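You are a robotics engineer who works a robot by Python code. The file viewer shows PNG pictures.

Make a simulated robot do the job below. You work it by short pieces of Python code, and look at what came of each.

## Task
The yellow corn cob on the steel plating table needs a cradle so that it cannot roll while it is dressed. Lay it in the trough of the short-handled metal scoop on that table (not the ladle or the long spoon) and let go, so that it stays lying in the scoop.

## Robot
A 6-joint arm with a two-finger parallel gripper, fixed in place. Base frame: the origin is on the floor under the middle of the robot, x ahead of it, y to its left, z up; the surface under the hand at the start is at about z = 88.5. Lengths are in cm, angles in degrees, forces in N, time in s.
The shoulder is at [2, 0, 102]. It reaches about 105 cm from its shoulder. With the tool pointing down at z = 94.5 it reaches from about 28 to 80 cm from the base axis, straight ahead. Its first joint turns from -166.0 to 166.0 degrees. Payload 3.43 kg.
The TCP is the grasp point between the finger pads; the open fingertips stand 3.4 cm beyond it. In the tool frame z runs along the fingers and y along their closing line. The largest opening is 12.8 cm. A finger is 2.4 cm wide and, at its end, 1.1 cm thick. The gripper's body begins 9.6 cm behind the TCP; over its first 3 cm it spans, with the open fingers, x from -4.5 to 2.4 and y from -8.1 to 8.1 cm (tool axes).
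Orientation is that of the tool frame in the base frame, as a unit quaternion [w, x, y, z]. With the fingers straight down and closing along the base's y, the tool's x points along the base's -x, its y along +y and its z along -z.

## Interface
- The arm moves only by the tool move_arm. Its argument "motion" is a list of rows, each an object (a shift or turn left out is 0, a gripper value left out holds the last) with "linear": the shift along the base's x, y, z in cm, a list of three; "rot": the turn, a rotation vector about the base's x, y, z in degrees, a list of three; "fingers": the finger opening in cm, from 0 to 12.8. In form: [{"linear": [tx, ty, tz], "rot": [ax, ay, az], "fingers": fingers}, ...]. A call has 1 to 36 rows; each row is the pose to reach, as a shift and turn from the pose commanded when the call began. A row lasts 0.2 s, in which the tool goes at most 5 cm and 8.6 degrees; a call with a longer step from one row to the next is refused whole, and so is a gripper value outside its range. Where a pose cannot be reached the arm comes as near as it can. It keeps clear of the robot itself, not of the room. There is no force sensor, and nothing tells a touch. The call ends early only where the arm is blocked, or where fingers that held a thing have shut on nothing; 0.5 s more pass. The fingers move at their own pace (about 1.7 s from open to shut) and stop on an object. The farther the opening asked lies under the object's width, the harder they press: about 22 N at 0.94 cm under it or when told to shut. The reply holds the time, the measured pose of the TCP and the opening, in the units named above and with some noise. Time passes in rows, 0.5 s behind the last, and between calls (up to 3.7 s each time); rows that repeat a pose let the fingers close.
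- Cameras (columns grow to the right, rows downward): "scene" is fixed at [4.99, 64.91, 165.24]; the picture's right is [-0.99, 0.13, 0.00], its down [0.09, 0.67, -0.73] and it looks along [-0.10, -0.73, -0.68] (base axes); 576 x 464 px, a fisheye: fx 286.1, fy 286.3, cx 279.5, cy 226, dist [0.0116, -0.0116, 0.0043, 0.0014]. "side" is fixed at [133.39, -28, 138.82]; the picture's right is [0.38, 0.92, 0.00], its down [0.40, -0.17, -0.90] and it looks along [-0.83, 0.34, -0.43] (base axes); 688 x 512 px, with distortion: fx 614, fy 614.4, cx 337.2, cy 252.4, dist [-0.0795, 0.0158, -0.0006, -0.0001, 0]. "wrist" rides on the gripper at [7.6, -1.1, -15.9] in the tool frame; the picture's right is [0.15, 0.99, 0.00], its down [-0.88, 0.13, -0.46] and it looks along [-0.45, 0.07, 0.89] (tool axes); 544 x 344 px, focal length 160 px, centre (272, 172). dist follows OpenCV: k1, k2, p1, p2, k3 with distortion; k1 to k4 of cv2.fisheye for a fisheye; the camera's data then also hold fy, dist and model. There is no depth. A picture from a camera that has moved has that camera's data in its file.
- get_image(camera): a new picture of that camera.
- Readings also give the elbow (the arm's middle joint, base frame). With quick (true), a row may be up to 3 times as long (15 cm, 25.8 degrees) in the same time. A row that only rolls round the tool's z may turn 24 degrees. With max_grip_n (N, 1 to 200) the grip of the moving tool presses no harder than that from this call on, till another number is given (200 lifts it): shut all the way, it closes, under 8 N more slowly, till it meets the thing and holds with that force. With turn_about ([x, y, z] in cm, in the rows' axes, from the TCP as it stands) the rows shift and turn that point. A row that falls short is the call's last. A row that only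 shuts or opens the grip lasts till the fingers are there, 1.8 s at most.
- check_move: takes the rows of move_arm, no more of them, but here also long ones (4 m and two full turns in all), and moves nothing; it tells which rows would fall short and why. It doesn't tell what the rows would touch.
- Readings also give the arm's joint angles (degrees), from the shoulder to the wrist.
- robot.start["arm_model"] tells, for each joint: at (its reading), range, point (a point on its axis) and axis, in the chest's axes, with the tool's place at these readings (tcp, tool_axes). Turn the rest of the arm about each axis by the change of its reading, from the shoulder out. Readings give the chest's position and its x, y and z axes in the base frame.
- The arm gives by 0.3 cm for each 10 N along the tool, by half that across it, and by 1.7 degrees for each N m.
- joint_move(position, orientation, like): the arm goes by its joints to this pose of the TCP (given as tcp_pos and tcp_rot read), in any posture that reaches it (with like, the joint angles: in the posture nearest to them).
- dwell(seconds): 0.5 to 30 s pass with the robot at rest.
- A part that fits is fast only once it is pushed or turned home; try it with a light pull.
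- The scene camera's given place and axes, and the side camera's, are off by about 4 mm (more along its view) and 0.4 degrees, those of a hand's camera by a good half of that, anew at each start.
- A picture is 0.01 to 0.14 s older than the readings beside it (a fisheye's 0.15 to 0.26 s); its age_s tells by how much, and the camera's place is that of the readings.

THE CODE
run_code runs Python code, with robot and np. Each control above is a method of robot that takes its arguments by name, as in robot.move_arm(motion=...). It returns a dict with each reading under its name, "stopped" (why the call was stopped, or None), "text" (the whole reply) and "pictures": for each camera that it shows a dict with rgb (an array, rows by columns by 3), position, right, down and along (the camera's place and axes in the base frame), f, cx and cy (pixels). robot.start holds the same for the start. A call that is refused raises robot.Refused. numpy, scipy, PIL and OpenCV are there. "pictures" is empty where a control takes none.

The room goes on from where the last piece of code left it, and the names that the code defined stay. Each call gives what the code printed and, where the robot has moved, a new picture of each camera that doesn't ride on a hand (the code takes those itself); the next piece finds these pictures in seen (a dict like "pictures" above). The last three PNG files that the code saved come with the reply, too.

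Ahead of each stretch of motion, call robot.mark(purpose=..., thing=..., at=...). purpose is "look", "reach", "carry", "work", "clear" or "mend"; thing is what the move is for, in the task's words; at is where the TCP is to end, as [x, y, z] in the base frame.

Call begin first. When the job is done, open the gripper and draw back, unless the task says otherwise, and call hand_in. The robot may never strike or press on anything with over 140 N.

Request:
begin()

```text
The code runs in /workdir/runs/start0.
time_s: 0.0
tcp_pos: [46.37, -0.05, 121.72]
tcp_rot: [0.0, 0.0, 1.0, 0.001]
finger_gap: 12.79
joint angles: [0.2, 0.3, 0.0, 88.1, 0.0, 91.5, -0.2]
elbow: [6.37, 0.16, 141.88]
chest position: [0.05, -0.08, 101.76]
chest axes: [[1.0, -0.0004, -0.0002], [0.0004, 1.0, 0.0], [0.0002, 0.0, 1.0]]
at 0 s; pictures: scene, side
```

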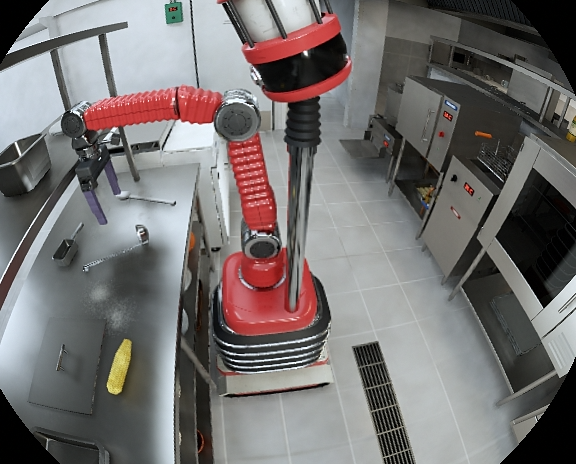

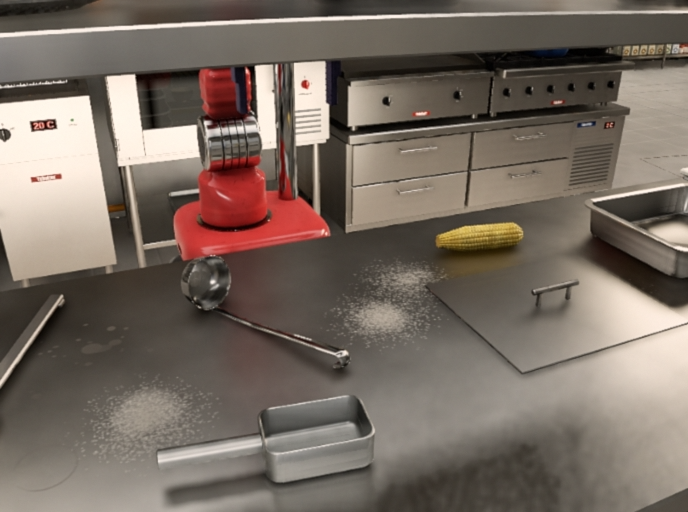

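```python
import cv2
from PIL import Image
print(robot.start.keys())
print(robot.start['arm_model'])
P={}
for c in ['scene','side','wrist']:
    r=robot.get_image(camera=c)
    P[c]=r['pictures'][c]
    print(c,{k:v for k,v in P[c].items() if k!='rgb'})
Image.fromarray(P['wrist']['rgb']).resize((1088,688),Image.LANCZOS).save('w.png')
Image.fromarray(P['side']['rgb']).resize((1376,1024),Image.LANCZOS).save('s.png')
Image.fromarray(P['scene']['rgb'][150:464,0:240]).resize((960,1256),Image.LANCZOS).save('c.png')
```

```text
dict_keys(['stopped', 'text', 'time_s', 'tcp_pos', 'tcp_rot', 'finger_gap', 'joint angles', 'elbow', 'chest position', 'chest axes', 'pictures', 'arm_model'])
{'at': [0.25, 0.32, 0.0, 88.07, 0.04, 91.52, -0.24], 'range': [[-164.0, 164.0], [-84.0, 118.0], [0.0, 0.0], [2.0, 147.0], [-164.0, 164.0], [-115.0, 115.0], [-172.0, 172.0]], 'point': [[1.98, 0.0, -17.35], [1.98, 0.0, 0.15], [2.04, 0.0, 12.1], [6.2, -0.02, 39.97], [18.93, -0.08, 44.33], [46.23, -0.19, 45.1], [46.24, -0.19, 38.1]], 'axis': [[0.0002, 0.0, -1.0], [0.0043, 1.0, 0.0], [0.0, 0.0, 0.0], [0.0043, 1.0, 0.0], [0.9996, -0.0043, 0.0282], [0.0043, 1.0, 0.0006], [0.0016, 0.0006, -1.0]], 'slides': [False, False, False, False, False, False, False], 'tcp': [46.27, -0.18, 20.0], 'tool_axes': [[-1.0, 0.0002, -0.0016], [0.0002, 1.0, 0.0006], [0.0016, 0.0006, -1.0]]}
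scene {'position': array([  4.99,  64.91, 165.24]), 'right': array([-0.991 ,  0.1342,  0.    ]), 'down': array([ 0.0912,  0.6737, -0.7334]), 'along': array([-0.0984, -0.7268, -0.6798]), 'f': 286.1, 'cx': 279.5, 'cy': 226.0, 'fy': 286.3, 'dist': array([ 0.0116, -0.0116,  0.0043,  0.0014]), 'model': 'fisheye', 'age_s': 0.215}
side {'position': array([133.39, -28.  , 138.82]), 'right': array([0.3802, 0.9249, 0.    ]), 'down': array([ 0.4021, -0.1653, -0.9005]), 'along': array([-0.8329,  0.3424, -0.4348]), 'f': 614.0, 'cx': 337.2, 'cy': 252.4, 'fy': 614.4, 'dist': array([-0.0795,  0.0158, -0.0006, -0.0001,  0.    ]), 'model': 'radial', 'age_s': 0.053}
wrist {'position': array([ 38.62,  -1.36, 137.68]), 'right': array([-1.459e-01,  9.893e-01,  4.000e-04]), 'down': array([0.8807, 0.1297, 0.4556]), 'along': array([ 0.4507,  0.0669, -0.8902]), 'f': 160.3, 'cx': 272.0, 'cy': 172.0, 'age_s': 0.048}
at 0 s; pictures: w.png, s.png, c.png
```

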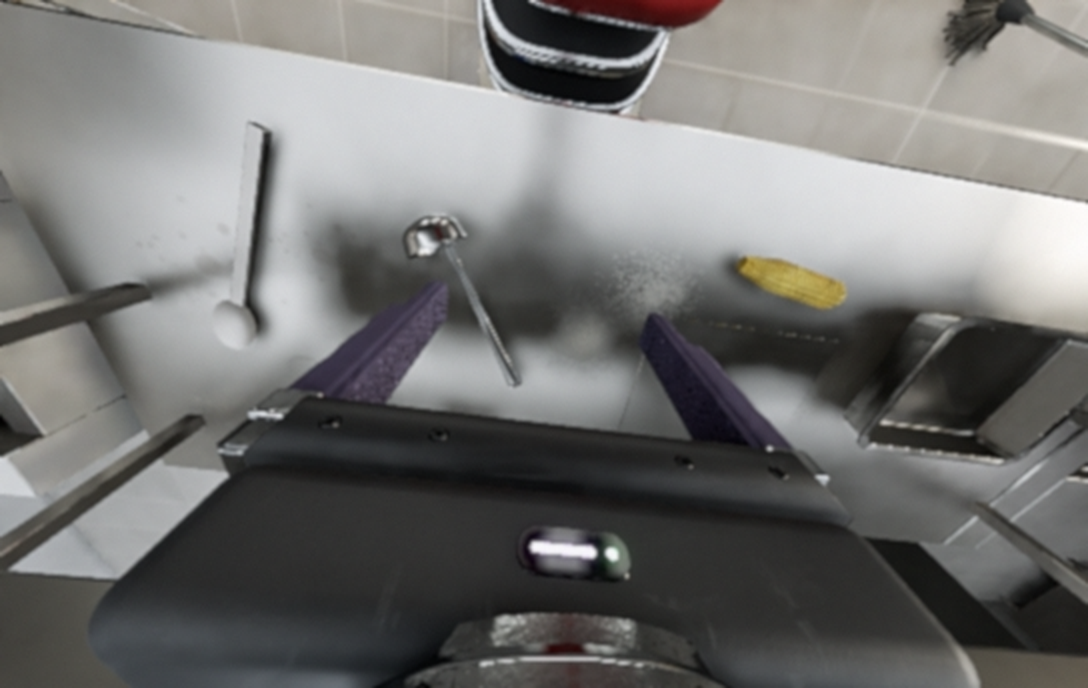

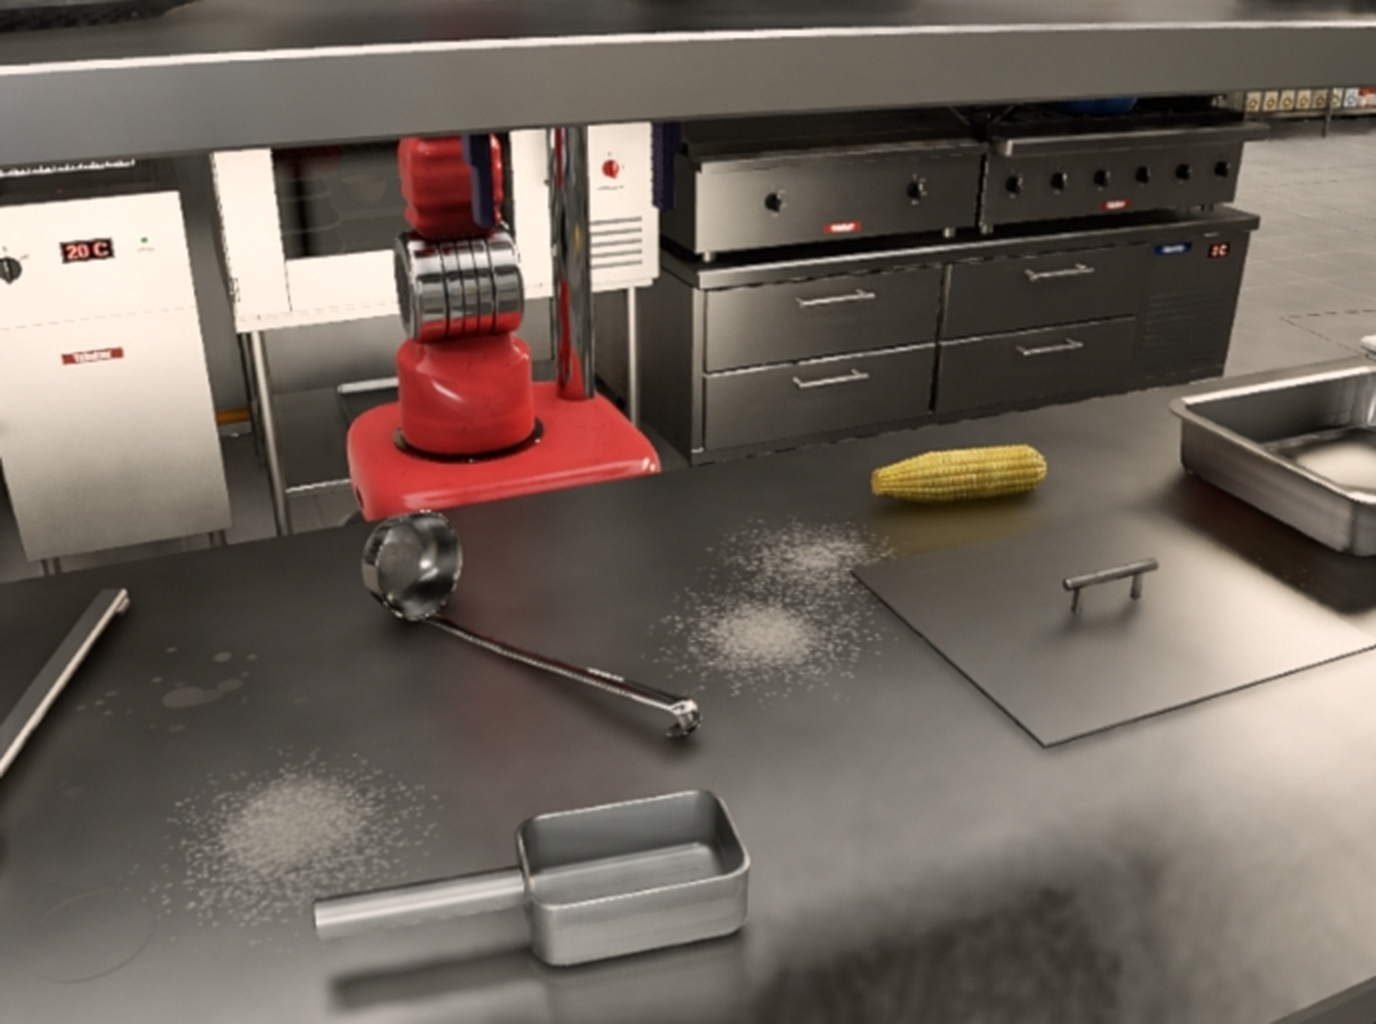

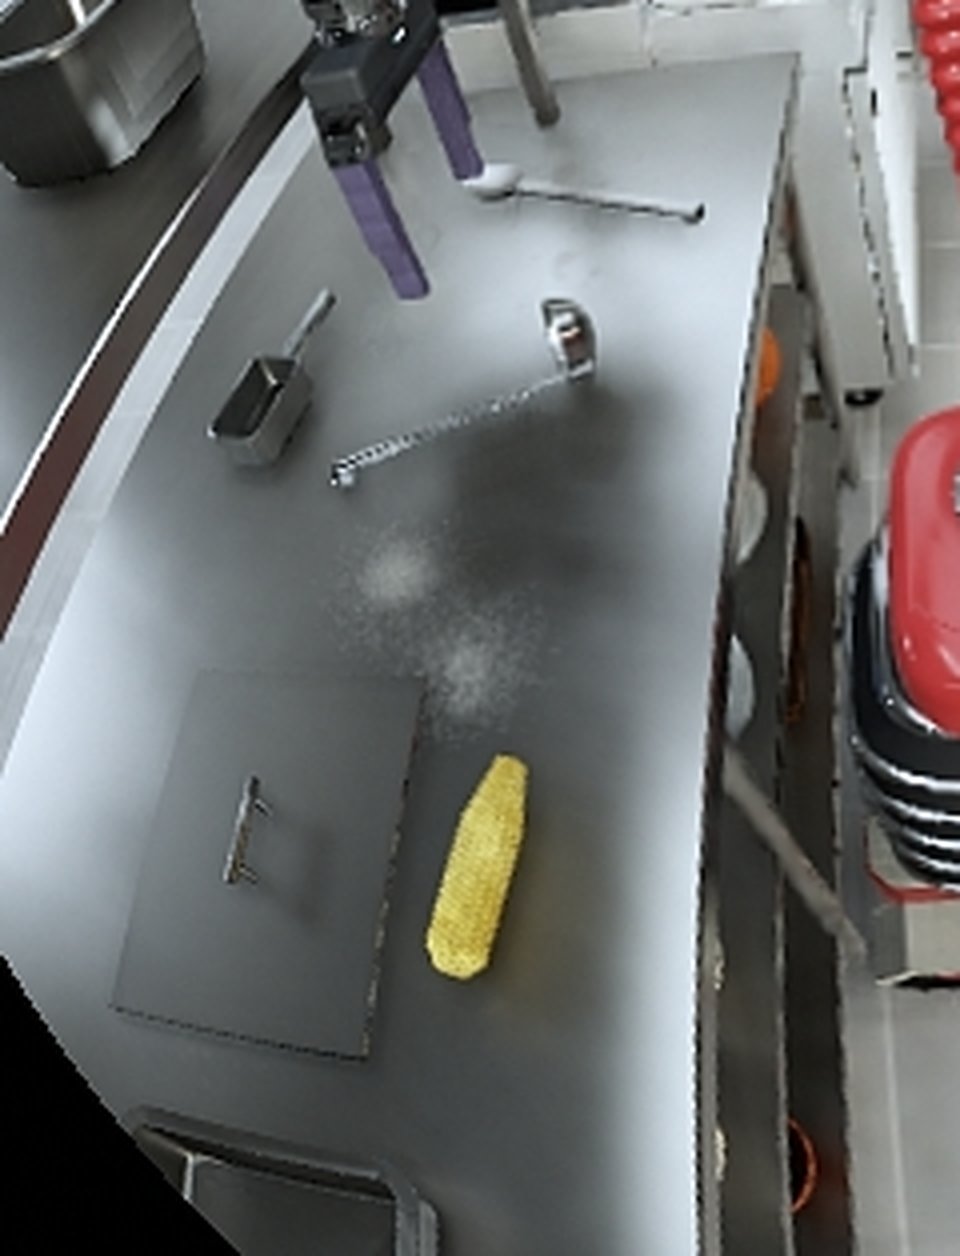

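```python
def ray(p,u,v):
    K=np.array([[p['f'],0,p['cx']],[0,p.get('fy',p['f']),p['cy']],[0,0,1.]])
    pt=np.array([[[u,v]]],float)
    if p.get('model')=='fisheye': n=cv2.fisheye.undistortPoints(pt,K,np.array(p['dist']))[0,0]
    elif 'dist' in p: n=cv2.undistortPoints(pt,K,np.array(p['dist']))[0,0]
    else: n=np.array([(u-p['cx'])/p['f'],(v-p['cy'])/p['f']])
    d=n[0]*p['right']+n[1]*p['down']+p['along']
    return np.array(p['position']),d/np.linalg.norm(d)
def onz(p,u,v,z):
    o,d=ray(p,u,v); return o+d*(z-o[2])/d[2]
def proj(p,X):
    X=np.atleast_2d(X).astype(float)-p['position']
    Xc=np.stack([X@p['right'],X@p['down'],X@p['along']],1)
    K=np.array([[p['f'],0,p['cx']],[0,p.get('fy',p['f']),p['cy']],[0,0,1.]])
    if p.get('model')=='fisheye': return cv2.fisheye.projectPoints(Xc[None],np.zeros(3),np.zeros(3),K,np.array(p['dist']))[0][0]
    return cv2.projectPoints(Xc,np.zeros(3),np.zeros(3),K,np.array(p.get('dist',np.zeros(5))))[0][:,0]
def tri(*obs):
    A=np.zeros((3,3));b=np.zeros(3);R=[]
    for p,u,v in obs:
        o,d=ray(p,u,v);M=np.eye(3)-np.outer(d,d);A+=M;b+=M@o;R.append((o,M))
    X=np.linalg.solve(A,b)
    return X.round(2),[round(float(np.linalg.norm(M@(X-o))),2) for o,M in R]
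def crop(p,x0,y0,x1,y1,s,name,grid=10):
    from PIL import ImageDraw
    im=Image.fromarray(p['rgb'][y0:y1,x0:x1]).resize(((x1-x0)*s,(y1-y0)*s),Image.BICUBIC)
    d=ImageDraw.Draw(im)
    for x in range((x0//grid+1)*grid,x1,grid):
        X=(x-x0+.5)*s; d.line([(X,0),(X,8)],fill='red'); d.text((X+2,8),str(x),fill='red')
    for y in range((y0//grid+1)*grid,y1,grid):
        Y=(y-y0+.5)*s; d.line([(0,Y),(8,Y)],fill='red'); d.text((10,Y-4),str(y),fill='red')
    im.save(name); return im
crop(P['side'],140,380,390,500,6,'a.png')
crop(P['scene'],40,210,100,280,14,'b.png')
crop(P['scene'],0,0,200,320,4,'c.png',20)
S,C,W=P['side'],P['scene'],P['wrist']
print('corn tip',tri((S,436,241),(C,128,339.5),(W,370,132.5)))
print('corn butt',tri((S,523,232),(C,113.5,392.5),(W,422.5,147.5)))
print('lid corner',tri((S,426,286),(C,105.5,319.5)))
print('lid corner2',tri((S,523.5,372),(C,49,317)))
print('ladle end',tri((S,342,358),(C,85,268.5),(W,257,191)))
```

```text
corn tip (array([45.29, 28.42, 91.26]), [0.44, 0.49, 0.13])
corn butt (array([47.61, 45.87, 91.38]), [0.1, 0.3, 0.34])
lid corner (array([56.32, 20.22, 89.23]), [0.48, 0.48])
lid corner2 (array([82.19, 20.16, 89.49]), [0.35, 0.35])
ladle end (array([71.26, -1.63, 90.37]), [0.21, 0.6, 0.49])
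at 0 s; pictures: a.png, b.png, c.png
```

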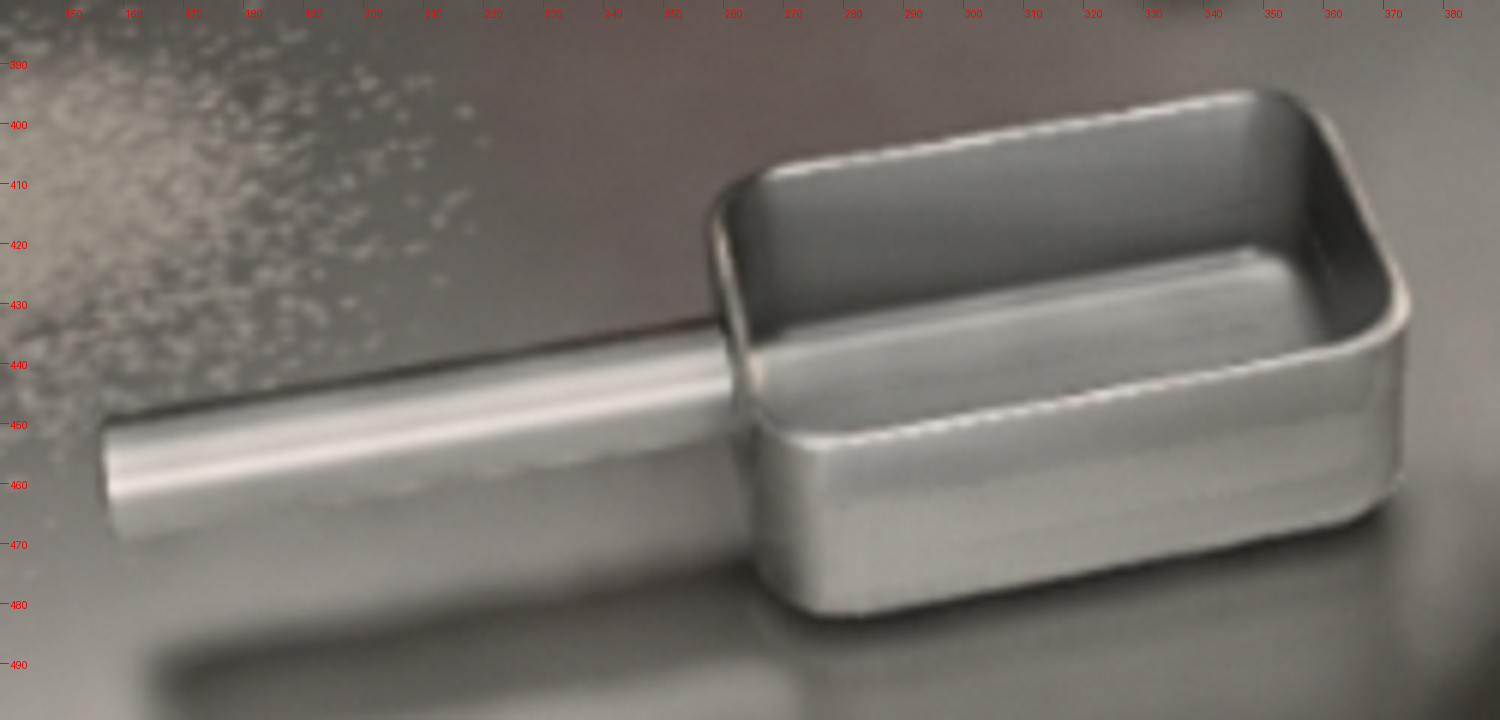

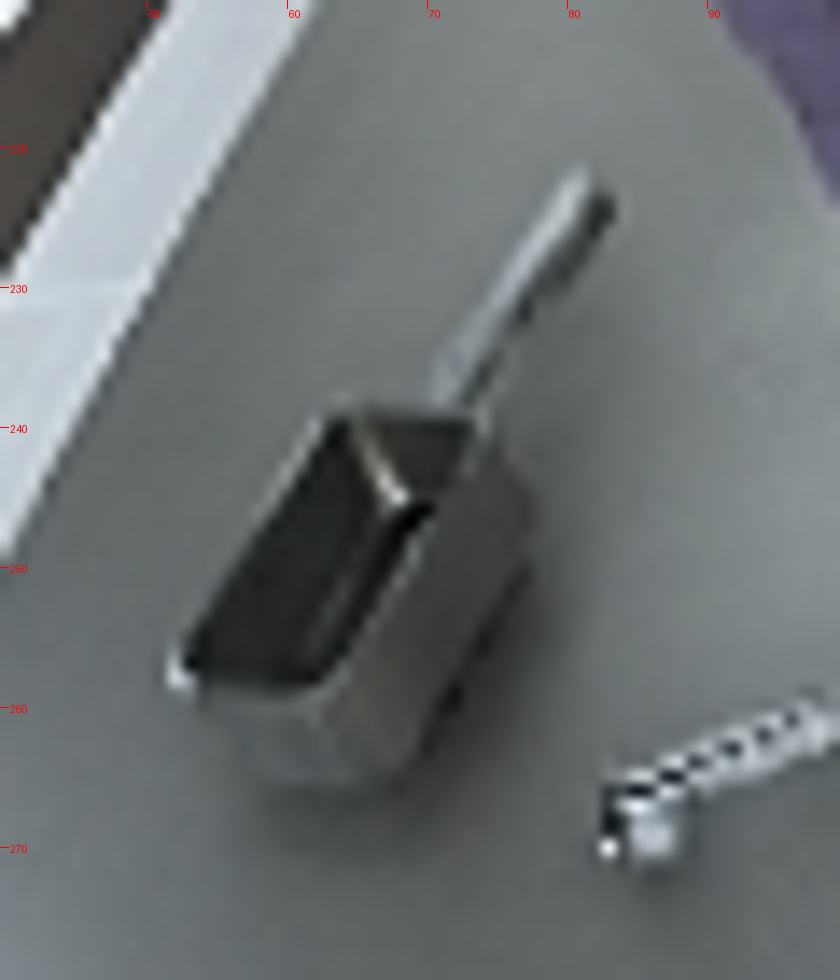

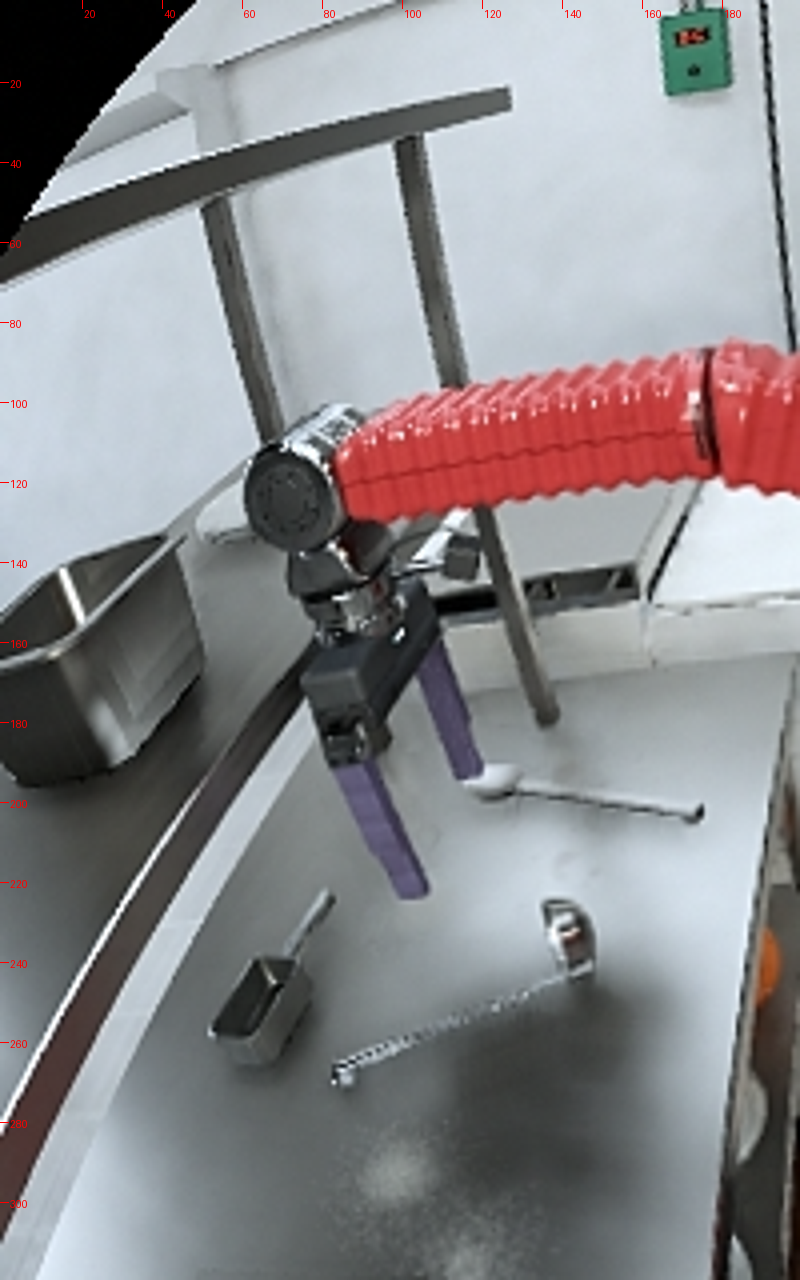

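```python
print('handle end',tri((S,157,459),(C,82,223.3)))
print('handle root',tri((S,261,443),(C,71.5,239)))
print('rim corner near-robot, +y',tri((S,355,395.5),(C,62.5,258.5)))
print('rim corner far, +y',tri((S,371,434),(C,52,257.5)))
print('rim corner far, -y',tri((S,269,451),(C,63.5,238.5)))
print('rim corner near, -y',tri((S,262,410),(C,73.8,239.7)))
for z in (88.5,89.0):
    print(z,[onz(S,u,v,z).round(1) for u,v in [(280,482),(365,466),(265,474),(373,458)]])
for z in (92.5,93,93.5,94):
    print(z,[onz(S,u,v,z).round(1)[:2] for u,v in [(280,453),(365,437),(270,407.5),(345,395),(260.5,428),(366.5,412)]])
# shelf
print('posts',tri((C,136,179),(W,73,146)))
for z in (88.5,):
    print(onz(C,136,180,z),onz(W,73,146,z),onz(W,100,210,z))
for u,v in [(76,163),(50,197),(25,238),(1,280)]:
    print([onz(C,u,v,z).round(1) for z in (120,125,130,135)])
print('side shelf')
for u,v in [(1,35),(344,16),(686,12),(1,83),(344,59),(686,44)]:
    print([onz(S,u,v,z).round(1) for z in (120,125,130,135)])
crop(S,0,0,688,130,2,'a.png',20)
```

```text
handle end (array([ 82.79, -27.23,  92.19]), [0.19, 0.19])
handle root (array([ 84.37, -16.75,  92.35]), [0.12, 0.12])
rim corner near-robot, +y (array([82.78, -4.65, 93.7 ]), [0.33, 0.33])
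rim corner far, +y (array([89.25, -5.63, 93.72]), [0.37, 0.37])
rim corner far, -y (array([ 87.73, -16.39,  93.86]), [0.3, 0.3])
rim corner near, -y (array([ 81.26, -15.2 ,  93.71]), [0.36, 0.36])
88.5 [array([ 86.9, -15.5,  88.5]), array([88.2, -6.1, 88.5]), array([ 85.2, -16.7,  88.5]), array([87.5, -4.8, 88.5])]
89.0 [array([ 87.4, -15.6,  89. ]), array([88.7, -6.3, 89. ]), array([ 85.7, -16.8,  89. ]), array([87.9, -5. , 89. ])]
92.5 [array([ 86.8, -15.3]), array([88. , -6.1]), array([ 79.5, -14.1]), array([80.6, -5.3]), array([ 82.4, -16.1]), array([84.3, -4.3])]
93 [array([ 87.3, -15.4]), array([88.5, -6.3]), array([ 80. , -14.3]), array([81.2, -5.6]), array([ 82.9, -16.2]), array([84.9, -4.5])]
93.5 [array([ 87.8, -15.6]), array([88.9, -6.6]), array([ 80.6, -14.4]), array([81.8, -5.8]), array([ 83.5, -16.4]), array([85.4, -4.8])]
94 [array([ 88.3, -15.7]), array([89.4, -6.8]), array([ 81.2, -14.6]), array([82.3, -6.1]), array([ 84. , -16.5]), array([85.9, -5. ])]
posts (array([ 60.26, -53.33,  95.19]), [0.14, 0.14])
[ 65.34424423 -63.44187443  88.5       ] [ 63.55063734 -61.63861384  88.5       ] [ 89.89866058 -61.92870737  88.5       ]
[array([ 75. , -31.6, 120. ]), array([ 67.2, -21. , 125. ]), array([ 59.5, -10.3, 130. ]), array([ 51.8,   0.4, 135. ])]
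[array([ 75.7,  -8.9, 120. ]), array([ 67.9,  -0.7, 125. ]), array([ 60.1,   7.4, 130. ]), array([ 52.2,  15.6, 135. ])]
[array([ 75.2,  11.5, 120. ]), array([ 67.4,  17.4, 125. ]), array([ 59.7,  23.3, 130. ]), array([ 51.9,  29.2, 135. ])]
[array([ 76. ,  27.7, 120. ]), array([ 68.1,  31.8, 125. ]), array([ 60.3,  35.9, 130. ]), array([ 52.4,  40. , 135. ])]
side shelf
[array([-79.2, -49.4, 120. ]), array([-22.7, -43.7, 125. ]), array([ 33.8, -38. , 130. ]), array([ 90.2, -32.4, 135. ])]
[array([-86.1,  64.9, 120. ]), array([-27.8,  40.2, 125. ]), array([ 30.5,  15.5, 130. ]), array([ 88.8,  -9.1, 135. ])]
[array([-75.6, 230.5, 120. ]), array([-20.1, 161.8, 125. ]), array([ 35.4,  93.1, 130. ]), array([ 91. ,  24.5, 135. ])]
[array([ 11.6, -41.9, 120. ]), array([ 43.9, -38.2, 125. ]), array([ 76.3, -34.5, 130. ]), array([108.7, -30.8, 135. ])]
[array([ 12.8,  23.1, 120. ]), array([ 44.9,   9.5, 125. ]), array([ 76.9,  -4.1, 130. ]), array([108.9, -17.6, 135. ])]
[array([ 14.8, 121.2, 120. ]), array([ 46.3,  81.6, 125. ]), array([ 77.8,  41.9, 130. ]), array([109.3,   2.3, 135. ])]
at 0 s; pictures: a.png
```

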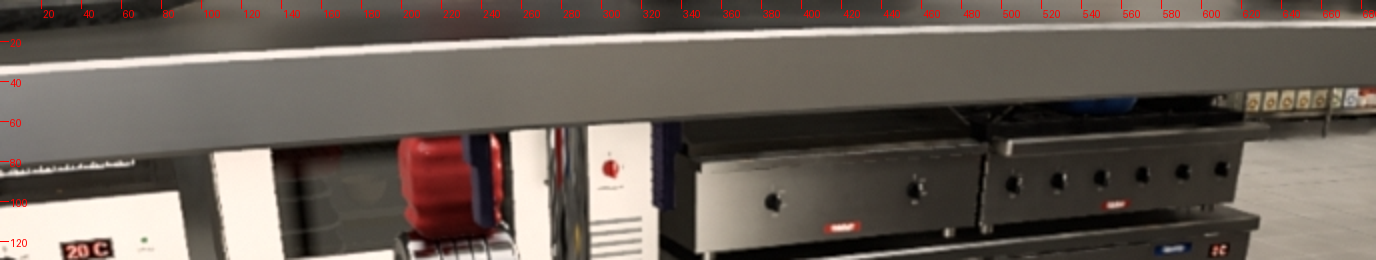

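```python
def enh(p,g=0.6):
    q=dict(p); q['rgb']=(255*(p['rgb']/255.)**g).astype(np.uint8); return q
crop(enh(W),0,120,180,344,5,'a.png',10)
crop(enh(W),380,140,544,344,5,'b.png',10)
crop(enh(C),0,100,150,330,5,'c.png',10)
```

```text
at 0 s; pictures: a.png, b.png, c.png
```

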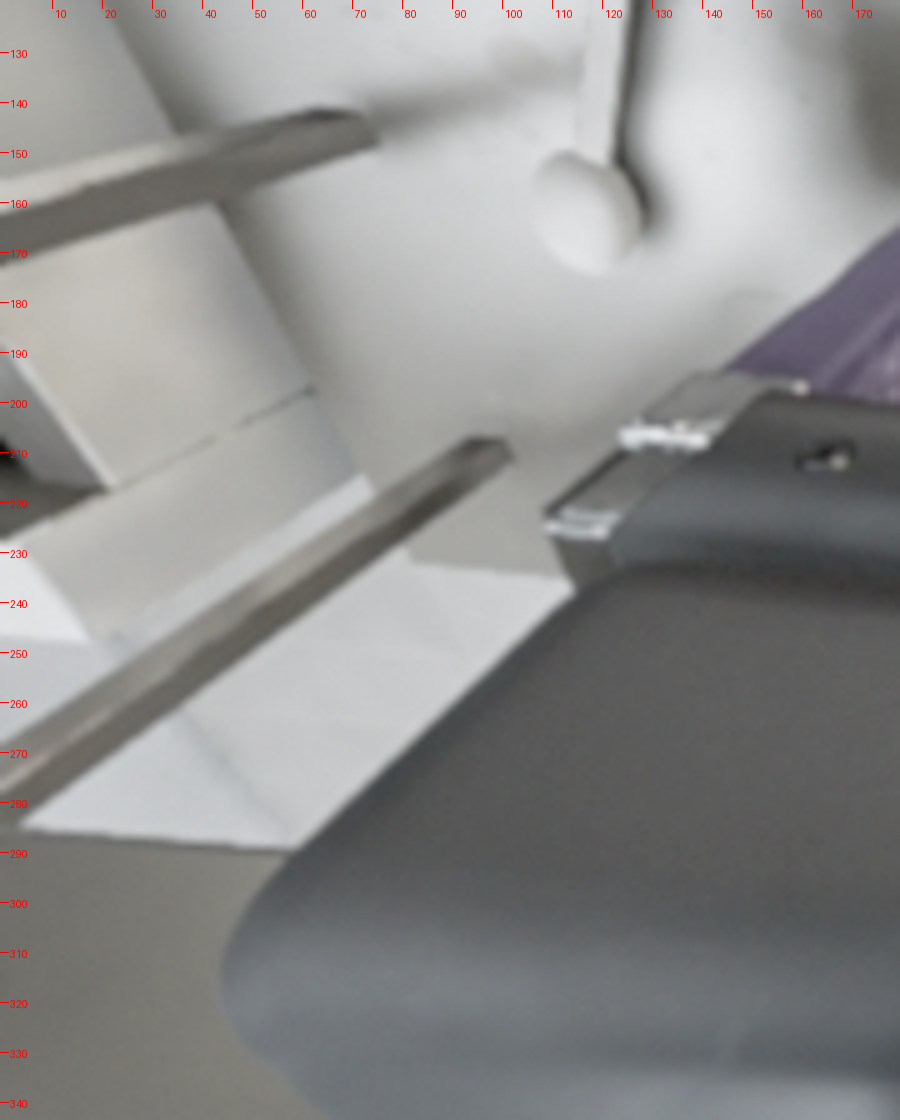

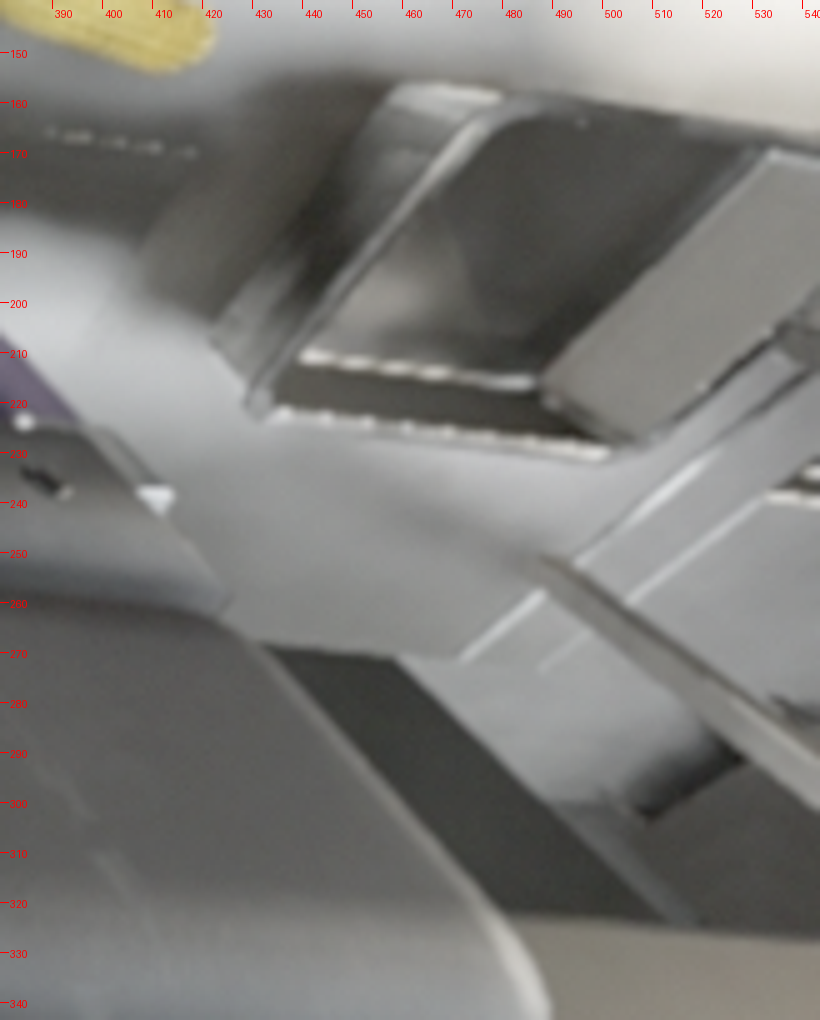

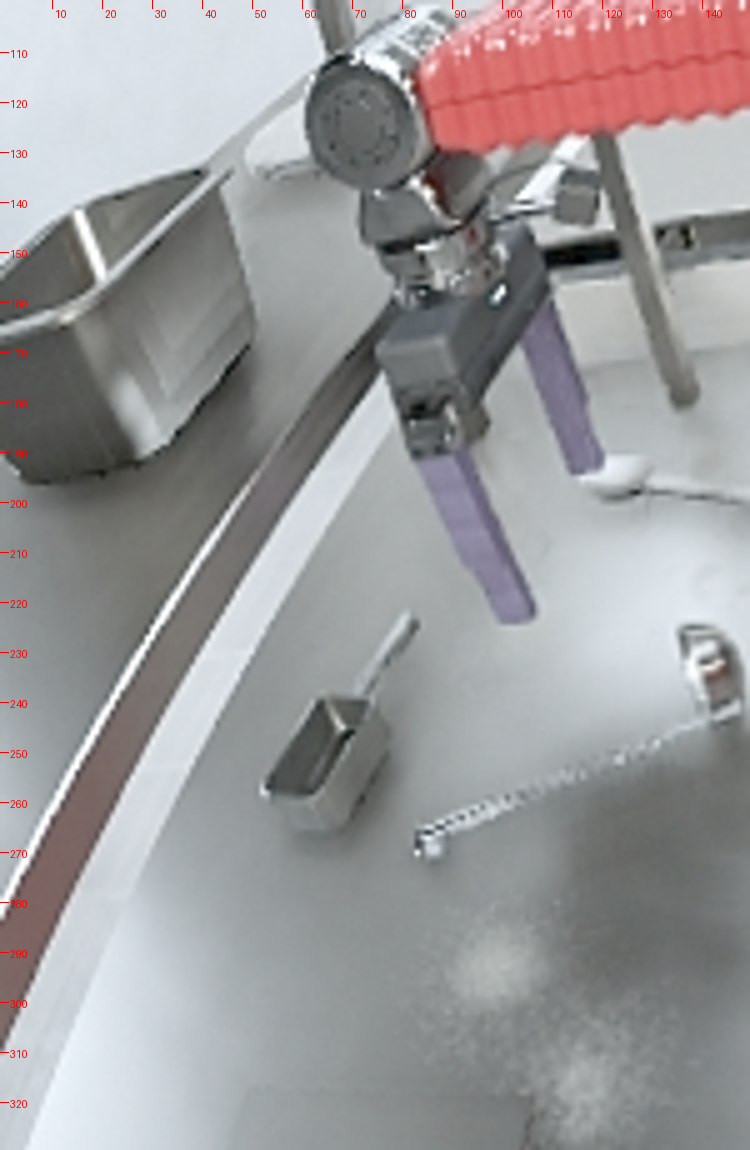

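```python
def xzline(p,u,v):
    o,d=ray(p,u,v); return o[[0,2]],d[[0,2]]/np.linalg.norm(d[[0,2]])
def inter(a,b):
    t=np.linalg.solve(np.array([a[1],-b[1]]).T,b[0]-a[0]); return (a[0]+t[0]*a[1]).round(1)
for wp in [(5,285),(57,289.5),(485,322.5),(540,327)]:
    print([inter(xzline(W,*wp),xzline(C,*cp)) for cp in [(73,177),(50,211),(25,255),(0,309)]])
for cp in [(76,160),(50,194),(25,234),(0,281)]:
    o,d=xzline(C,*cp); print([(x,round(o[1]+d[1]/d[0]*(x-o[0]),1)) for x in (53,55,57,59)])
print('table far edge',onz(W,90,233,88.5),onz(W,450,270,88.5),onz(C,50,226,88.5),onz(S,660,502,88.5))
print('table near edge',onz(W,200,36,88.5),onz(C,180,280,88.5),onz(S,100,277,88.5))
print('upper shelf', [onz(C,127,27,z) for z in (160,162,164)], ray(C,127,27),ray(C,127,21.5))
```

```text
[array([ 55.5, 130.4]), array([ 55.8, 130.2]), array([ 55.5, 130.4]), array([ 55.2, 130.5])]
[array([ 55.3, 130.5]), array([ 55.6, 130.4]), array([ 55.3, 130.5]), array([ 55.1, 130.6])]
[array([ 55. , 130.7]), array([ 55.3, 130.6]), array([ 55. , 130.7]), array([ 54.8, 130.8])]
[array([ 54.9, 130.8]), array([ 55.2, 130.7]), array([ 54.9, 130.8]), array([ 54.7, 130.9])]
[(53, np.float64(134.9)), (55, np.float64(133.6)), (57, np.float64(132.3)), (59, np.float64(131.1))]
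[(53, np.float64(135.0)), (55, np.float64(133.8)), (57, np.float64(132.5)), (59, np.float64(131.3))]
[(53, np.float64(134.8)), (55, np.float64(133.6)), (57, np.float64(132.3)), (59, np.float64(131.0))]
[(53, np.float64(134.8)), (55, np.float64(133.5)), (57, np.float64(132.2)), (59, np.float64(130.9))]
table far edge [103.85829445 -70.40210948  88.5       ] [105.17054968  98.79291882  88.5       ] [108.82570313 -32.70118302  88.5       ] [105.17548671  20.00314064  88.5       ]
table near edge [ 29.72457136 -20.13555308  88.5       ] [31.28998823  5.22730038 88.5       ] [ 30.35224616 -30.76485555  88.5       ]
upper shelf [array([-212.02763942,  659.22886189,  160.        ]), array([-129.19647934,  432.38960163,  162.        ]), array([-46.36531925, 205.55034136, 164.        ])] (array([  4.99,  64.91, 165.24]), array([ 0.3429897 , -0.93930266,  0.00828166])) (array([  4.99,  64.91, 165.24]), array([ 0.34067035, -0.93981366,  0.02634387]))
at 0 s; pictures: none, as the robot has not moved
```

```python
from scipy.spatial.transform import Rotation as Rot
from scipy.optimize import least_squares
AM=robot.start['arm_model']; CH=np.array(robot.start['chest position'])
q0=np.array(AM['at']); PT=np.array(AM['point']); AX=np.array(AM['axis']); RG=np.array(AM['range'])
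def fk(q):
    R=np.eye(3); t=np.zeros(3); T=[]
    for i in range(7):
        if np.linalg.norm(AX[i])>0:
            r=Rot.from_rotvec(AX[i]/np.linalg.norm(AX[i])*np.radians(q[i]-q0[i])).as_matrix()
            t=t+R@(PT[i]-r@PT[i]); R=R@r
        T.append((R.copy(),t+CH))
    return R@np.array(AM['tcp'])+t+CH, R@np.array(AM['tool_axes']).T, T
IDX=[0,1,3,4,5,6]
def ik(p,R,qi):
    def f(x):
        q=np.zeros(7); q[IDX]=x; a,b,_=fk(q)
        return np.r_[a-p,30*Rot.from_matrix(b@R.T).as_rotvec()]
    s=least_squares(f,np.clip(np.array(qi)[IDX],RG[IDX,0]+.01,RG[IDX,1]-.01),bounds=(RG[IDX,0],RG[IDX,1]))
    q=np.zeros(7); q[IDX]=s.x; return q,np.linalg.norm(s.fun)
def ymask(p):
    im=p['rgb'].astype(float); 
    return (np.minimum(im[...,0],im[...,1])-im[...,2])/(im.max(2)+20)
for nm,p,box in [('S',S,(425,212,535,262)),('C',C,(95,330,145,402)),('W',W,(360,120,432,162))]:
    crop(p,*box,12,nm+'.png',10)
# forearm radius
for u,v in [(110,97),(110,127),(140,91),(140,123),(175,86),(175,122),(185,84),(61,122),(78,101),(218,115),(260,115),(238,90)]:
    o,d=ray(C,u,v); a=PT[4]+CH; b=AX[4]; n=np.cross(d,b); n/=np.linalg.norm(n)
    print(u,v,round(abs((a-o)@n),1),'to wrist',round(np.linalg.norm(np.cross(PT[5]+CH-o,d)),1),'elbow',round(np.linalg.norm(np.cross(PT[3]+CH-o,d)),1), (o+d*(-o[1]/d[1])).round(1))
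```

```text
110 97 3.7 to wrist 9.5 elbow 29.1 [ 36.1   0.  150.4]
110 127 3.6 to wrist 8.7 elbow 29.0 [ 38.2   0.  142.9]
140 91 3.8 to wrist 17.0 elbow 23.0 [ 28.2   0.  150.3]
140 123 3.8 to wrist 16.3 elbow 22.4 [ 30.    0.  142.4]
175 86 3.8 to wrist 25.8 elbow 15.9 [ 19.8   0.  150.1]
175 122 4.7 to wrist 25.4 elbow 14.6 [ 21.2   0.  141.2]
185 84 4.0 to wrist 28.4 elbow 14.0 [ 17.4   0.  150.2]
61 122 0.2 to wrist 5.0 elbow 38.8 [ 52.    0.  147.4]
78 101 4.5 to wrist 4.5 elbow 35.6 [ 45.    0.  151.5]
218 115 3.9 to wrist 35.9 elbow 4.5 [ 10.7   0.  141.7]
260 115 4.5 to wrist 45.6 elbow 5.4 [  0.9   0.  140.8]
238 90 1.6 to wrist 40.6 elbow 5.5 [  5.6   0.  147.4]
at 0 s; pictures: S.png, C.png, W.png
```

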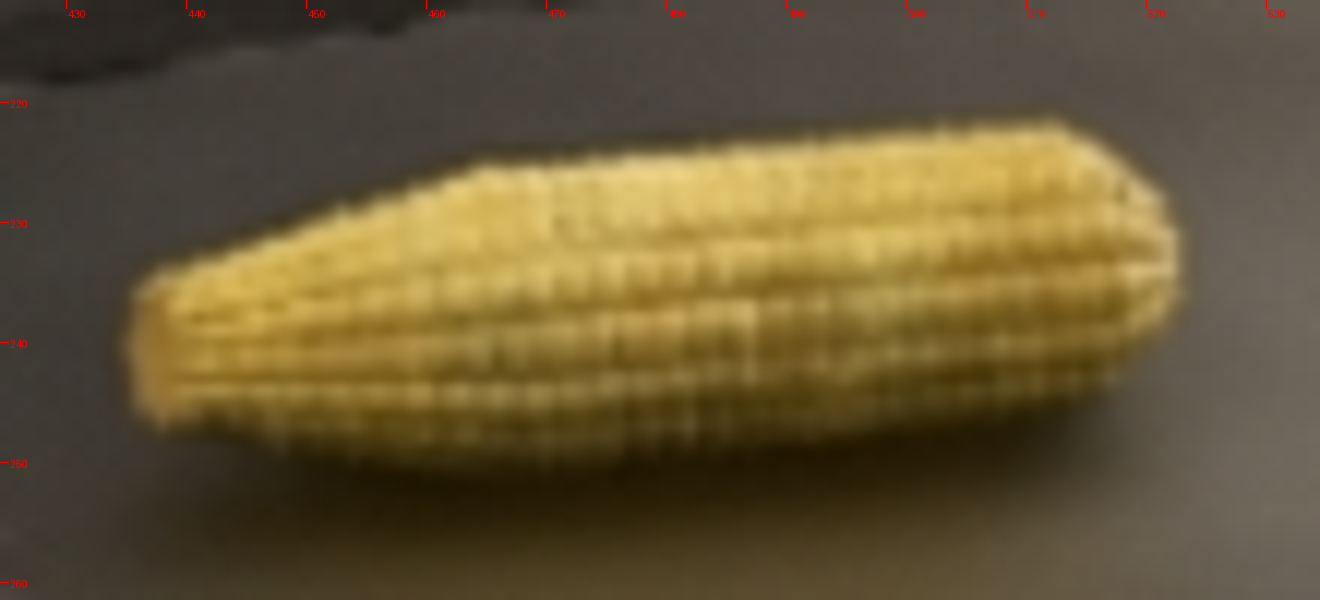

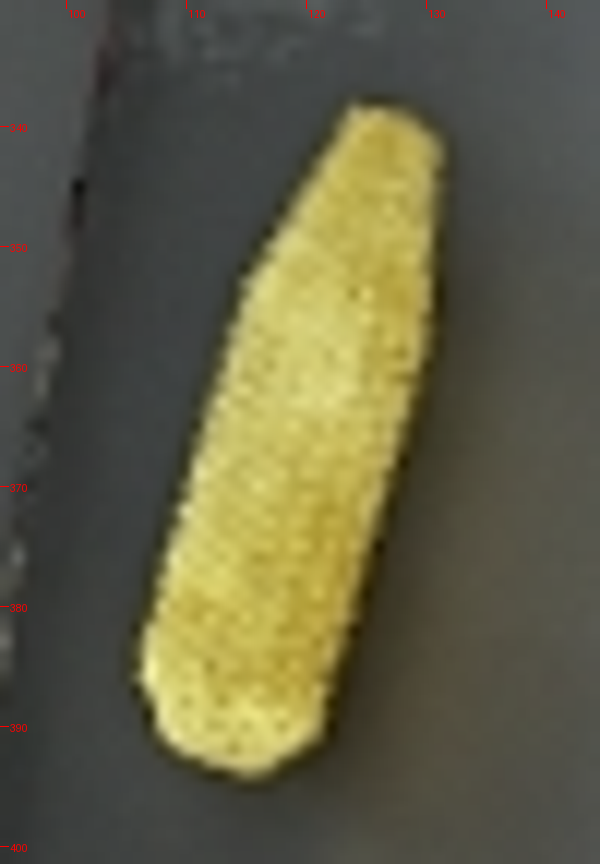

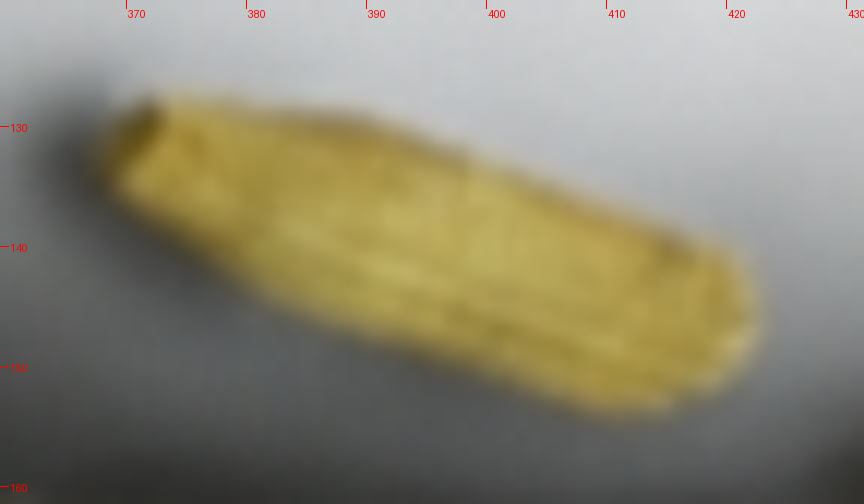

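```python
def contour(p,box,thr=None,s=6):
    x0,y0,x1,y1=box
    im=cv2.resize(p['rgb'][y0:y1,x0:x1].astype(np.float32),None,fx=s,fy=s,interpolation=cv2.INTER_CUBIC)
    y=np.minimum(im[...,0],im[...,1])-im[...,2]
    m=(y>(thr or 38)).astype(np.uint8)
    cs,_=cv2.findContours(m,cv2.RETR_EXTERNAL,cv2.CHAIN_APPROX_NONE)
    c=max(cs,key=cv2.contourArea)[:,0].astype(float)
    return (c+.5)/s-.5+[x0,y0]
def cornpts(B,a,prof,n=48):
    a=a/np.linalg.norm(a); e1=np.cross(a,[0,0,1]); e1/=np.linalg.norm(e1); e2=np.cross(a,e1)
    t=np.linspace(0,2*np.pi,n,endpoint=False)
    return np.concatenate([B+s*a+r*(np.outer(np.cos(t),e1)+np.outer(np.sin(t),e2)) for s,r in prof])
ang=np.linspace(0,2*np.pi,72,endpoint=False); D=np.stack([np.cos(ang),np.sin(ang)],1)
obs=[(S,contour(S,(425,212,535,253),26)),(C,contour(C,(95,330,145,402),45)),(W,contour(W,(360,120,432,162),38))]
def res(x):
    B=x[:3]; a=np.array([np.sin(x[3]),-np.cos(x[3]),0]); L,R,r0,r1,sa,sb=x[4:10]
    pts=cornpts(B,a,[(0,r0),(sa,R),(sb,R),(L,r1)]); out=[]
    for i,(p,c) in enumerate(obs):
        off=x[10+2*i:12+2*i]
        out.append(((proj(p,pts)+off)@D.T).max(0)-(c@D.T).max(0))
        out.append(off/[5,2.5,1.2][i]*1.0)
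    return np.concatenate(out)
s=least_squares(res,np.r_[47.6,45.8,91,-.13,17.5,2.3,1.2,1.1,1.5,12,np.zeros(6)],loss='soft_l1')
print(s.x.round(2),np.degrees(s.x[3]),np.abs(s.fun).mean()); cf=s.x.copy()
# finger tips as a check of the fixed cameras
tp=np.array(robot.start['tcp_pos'])
for sy in (-1,1):
    pts=[tp+[dx,sy*dy,-3.4] for dx in(-1.2,1.2) for dy in (6.4,7.5)]
    print(proj(S,pts).round(1).tolist(),proj(C,pts).round(1).tolist(),proj(W,pts).round(1).tolist())
crop(enh(S),225,60,350,125,10,'a.png'); crop(C,85,175,130,232,14,'b.png'); crop(W,200,130,350,190,9,'c.png')
```

```text
[ 48.84  46.93  88.77  -0.17  17.24   2.34   1.18   1.14   1.6   12.46
  -8.86 -13.05  -2.35  -5.72   1.66  -1.58] -9.853913135715597 0.20558280463668857
[[244.6, 112.3], [237.3, 113.0], [248.8, 115.8], [241.4, 116.5]] [[121.1, 193.9], [122.1, 191.9], [114.6, 194.8], [115.6, 192.8]] [[223.5, 142.0], [214.5, 140.7], [223.4, 159.8], [214.8, 158.6]]
[[325.7, 104.9], [332.3, 104.4], [331.5, 108.1], [338.2, 107.5]] [[108.9, 221.1], [107.8, 223.7], [101.9, 221.9], [100.7, 224.5]] [[323.6, 156.1], [331.8, 157.3], [318.5, 172.5], [326.3, 173.5]]
at 0 s; pictures: a.png, b.png, c.png
```

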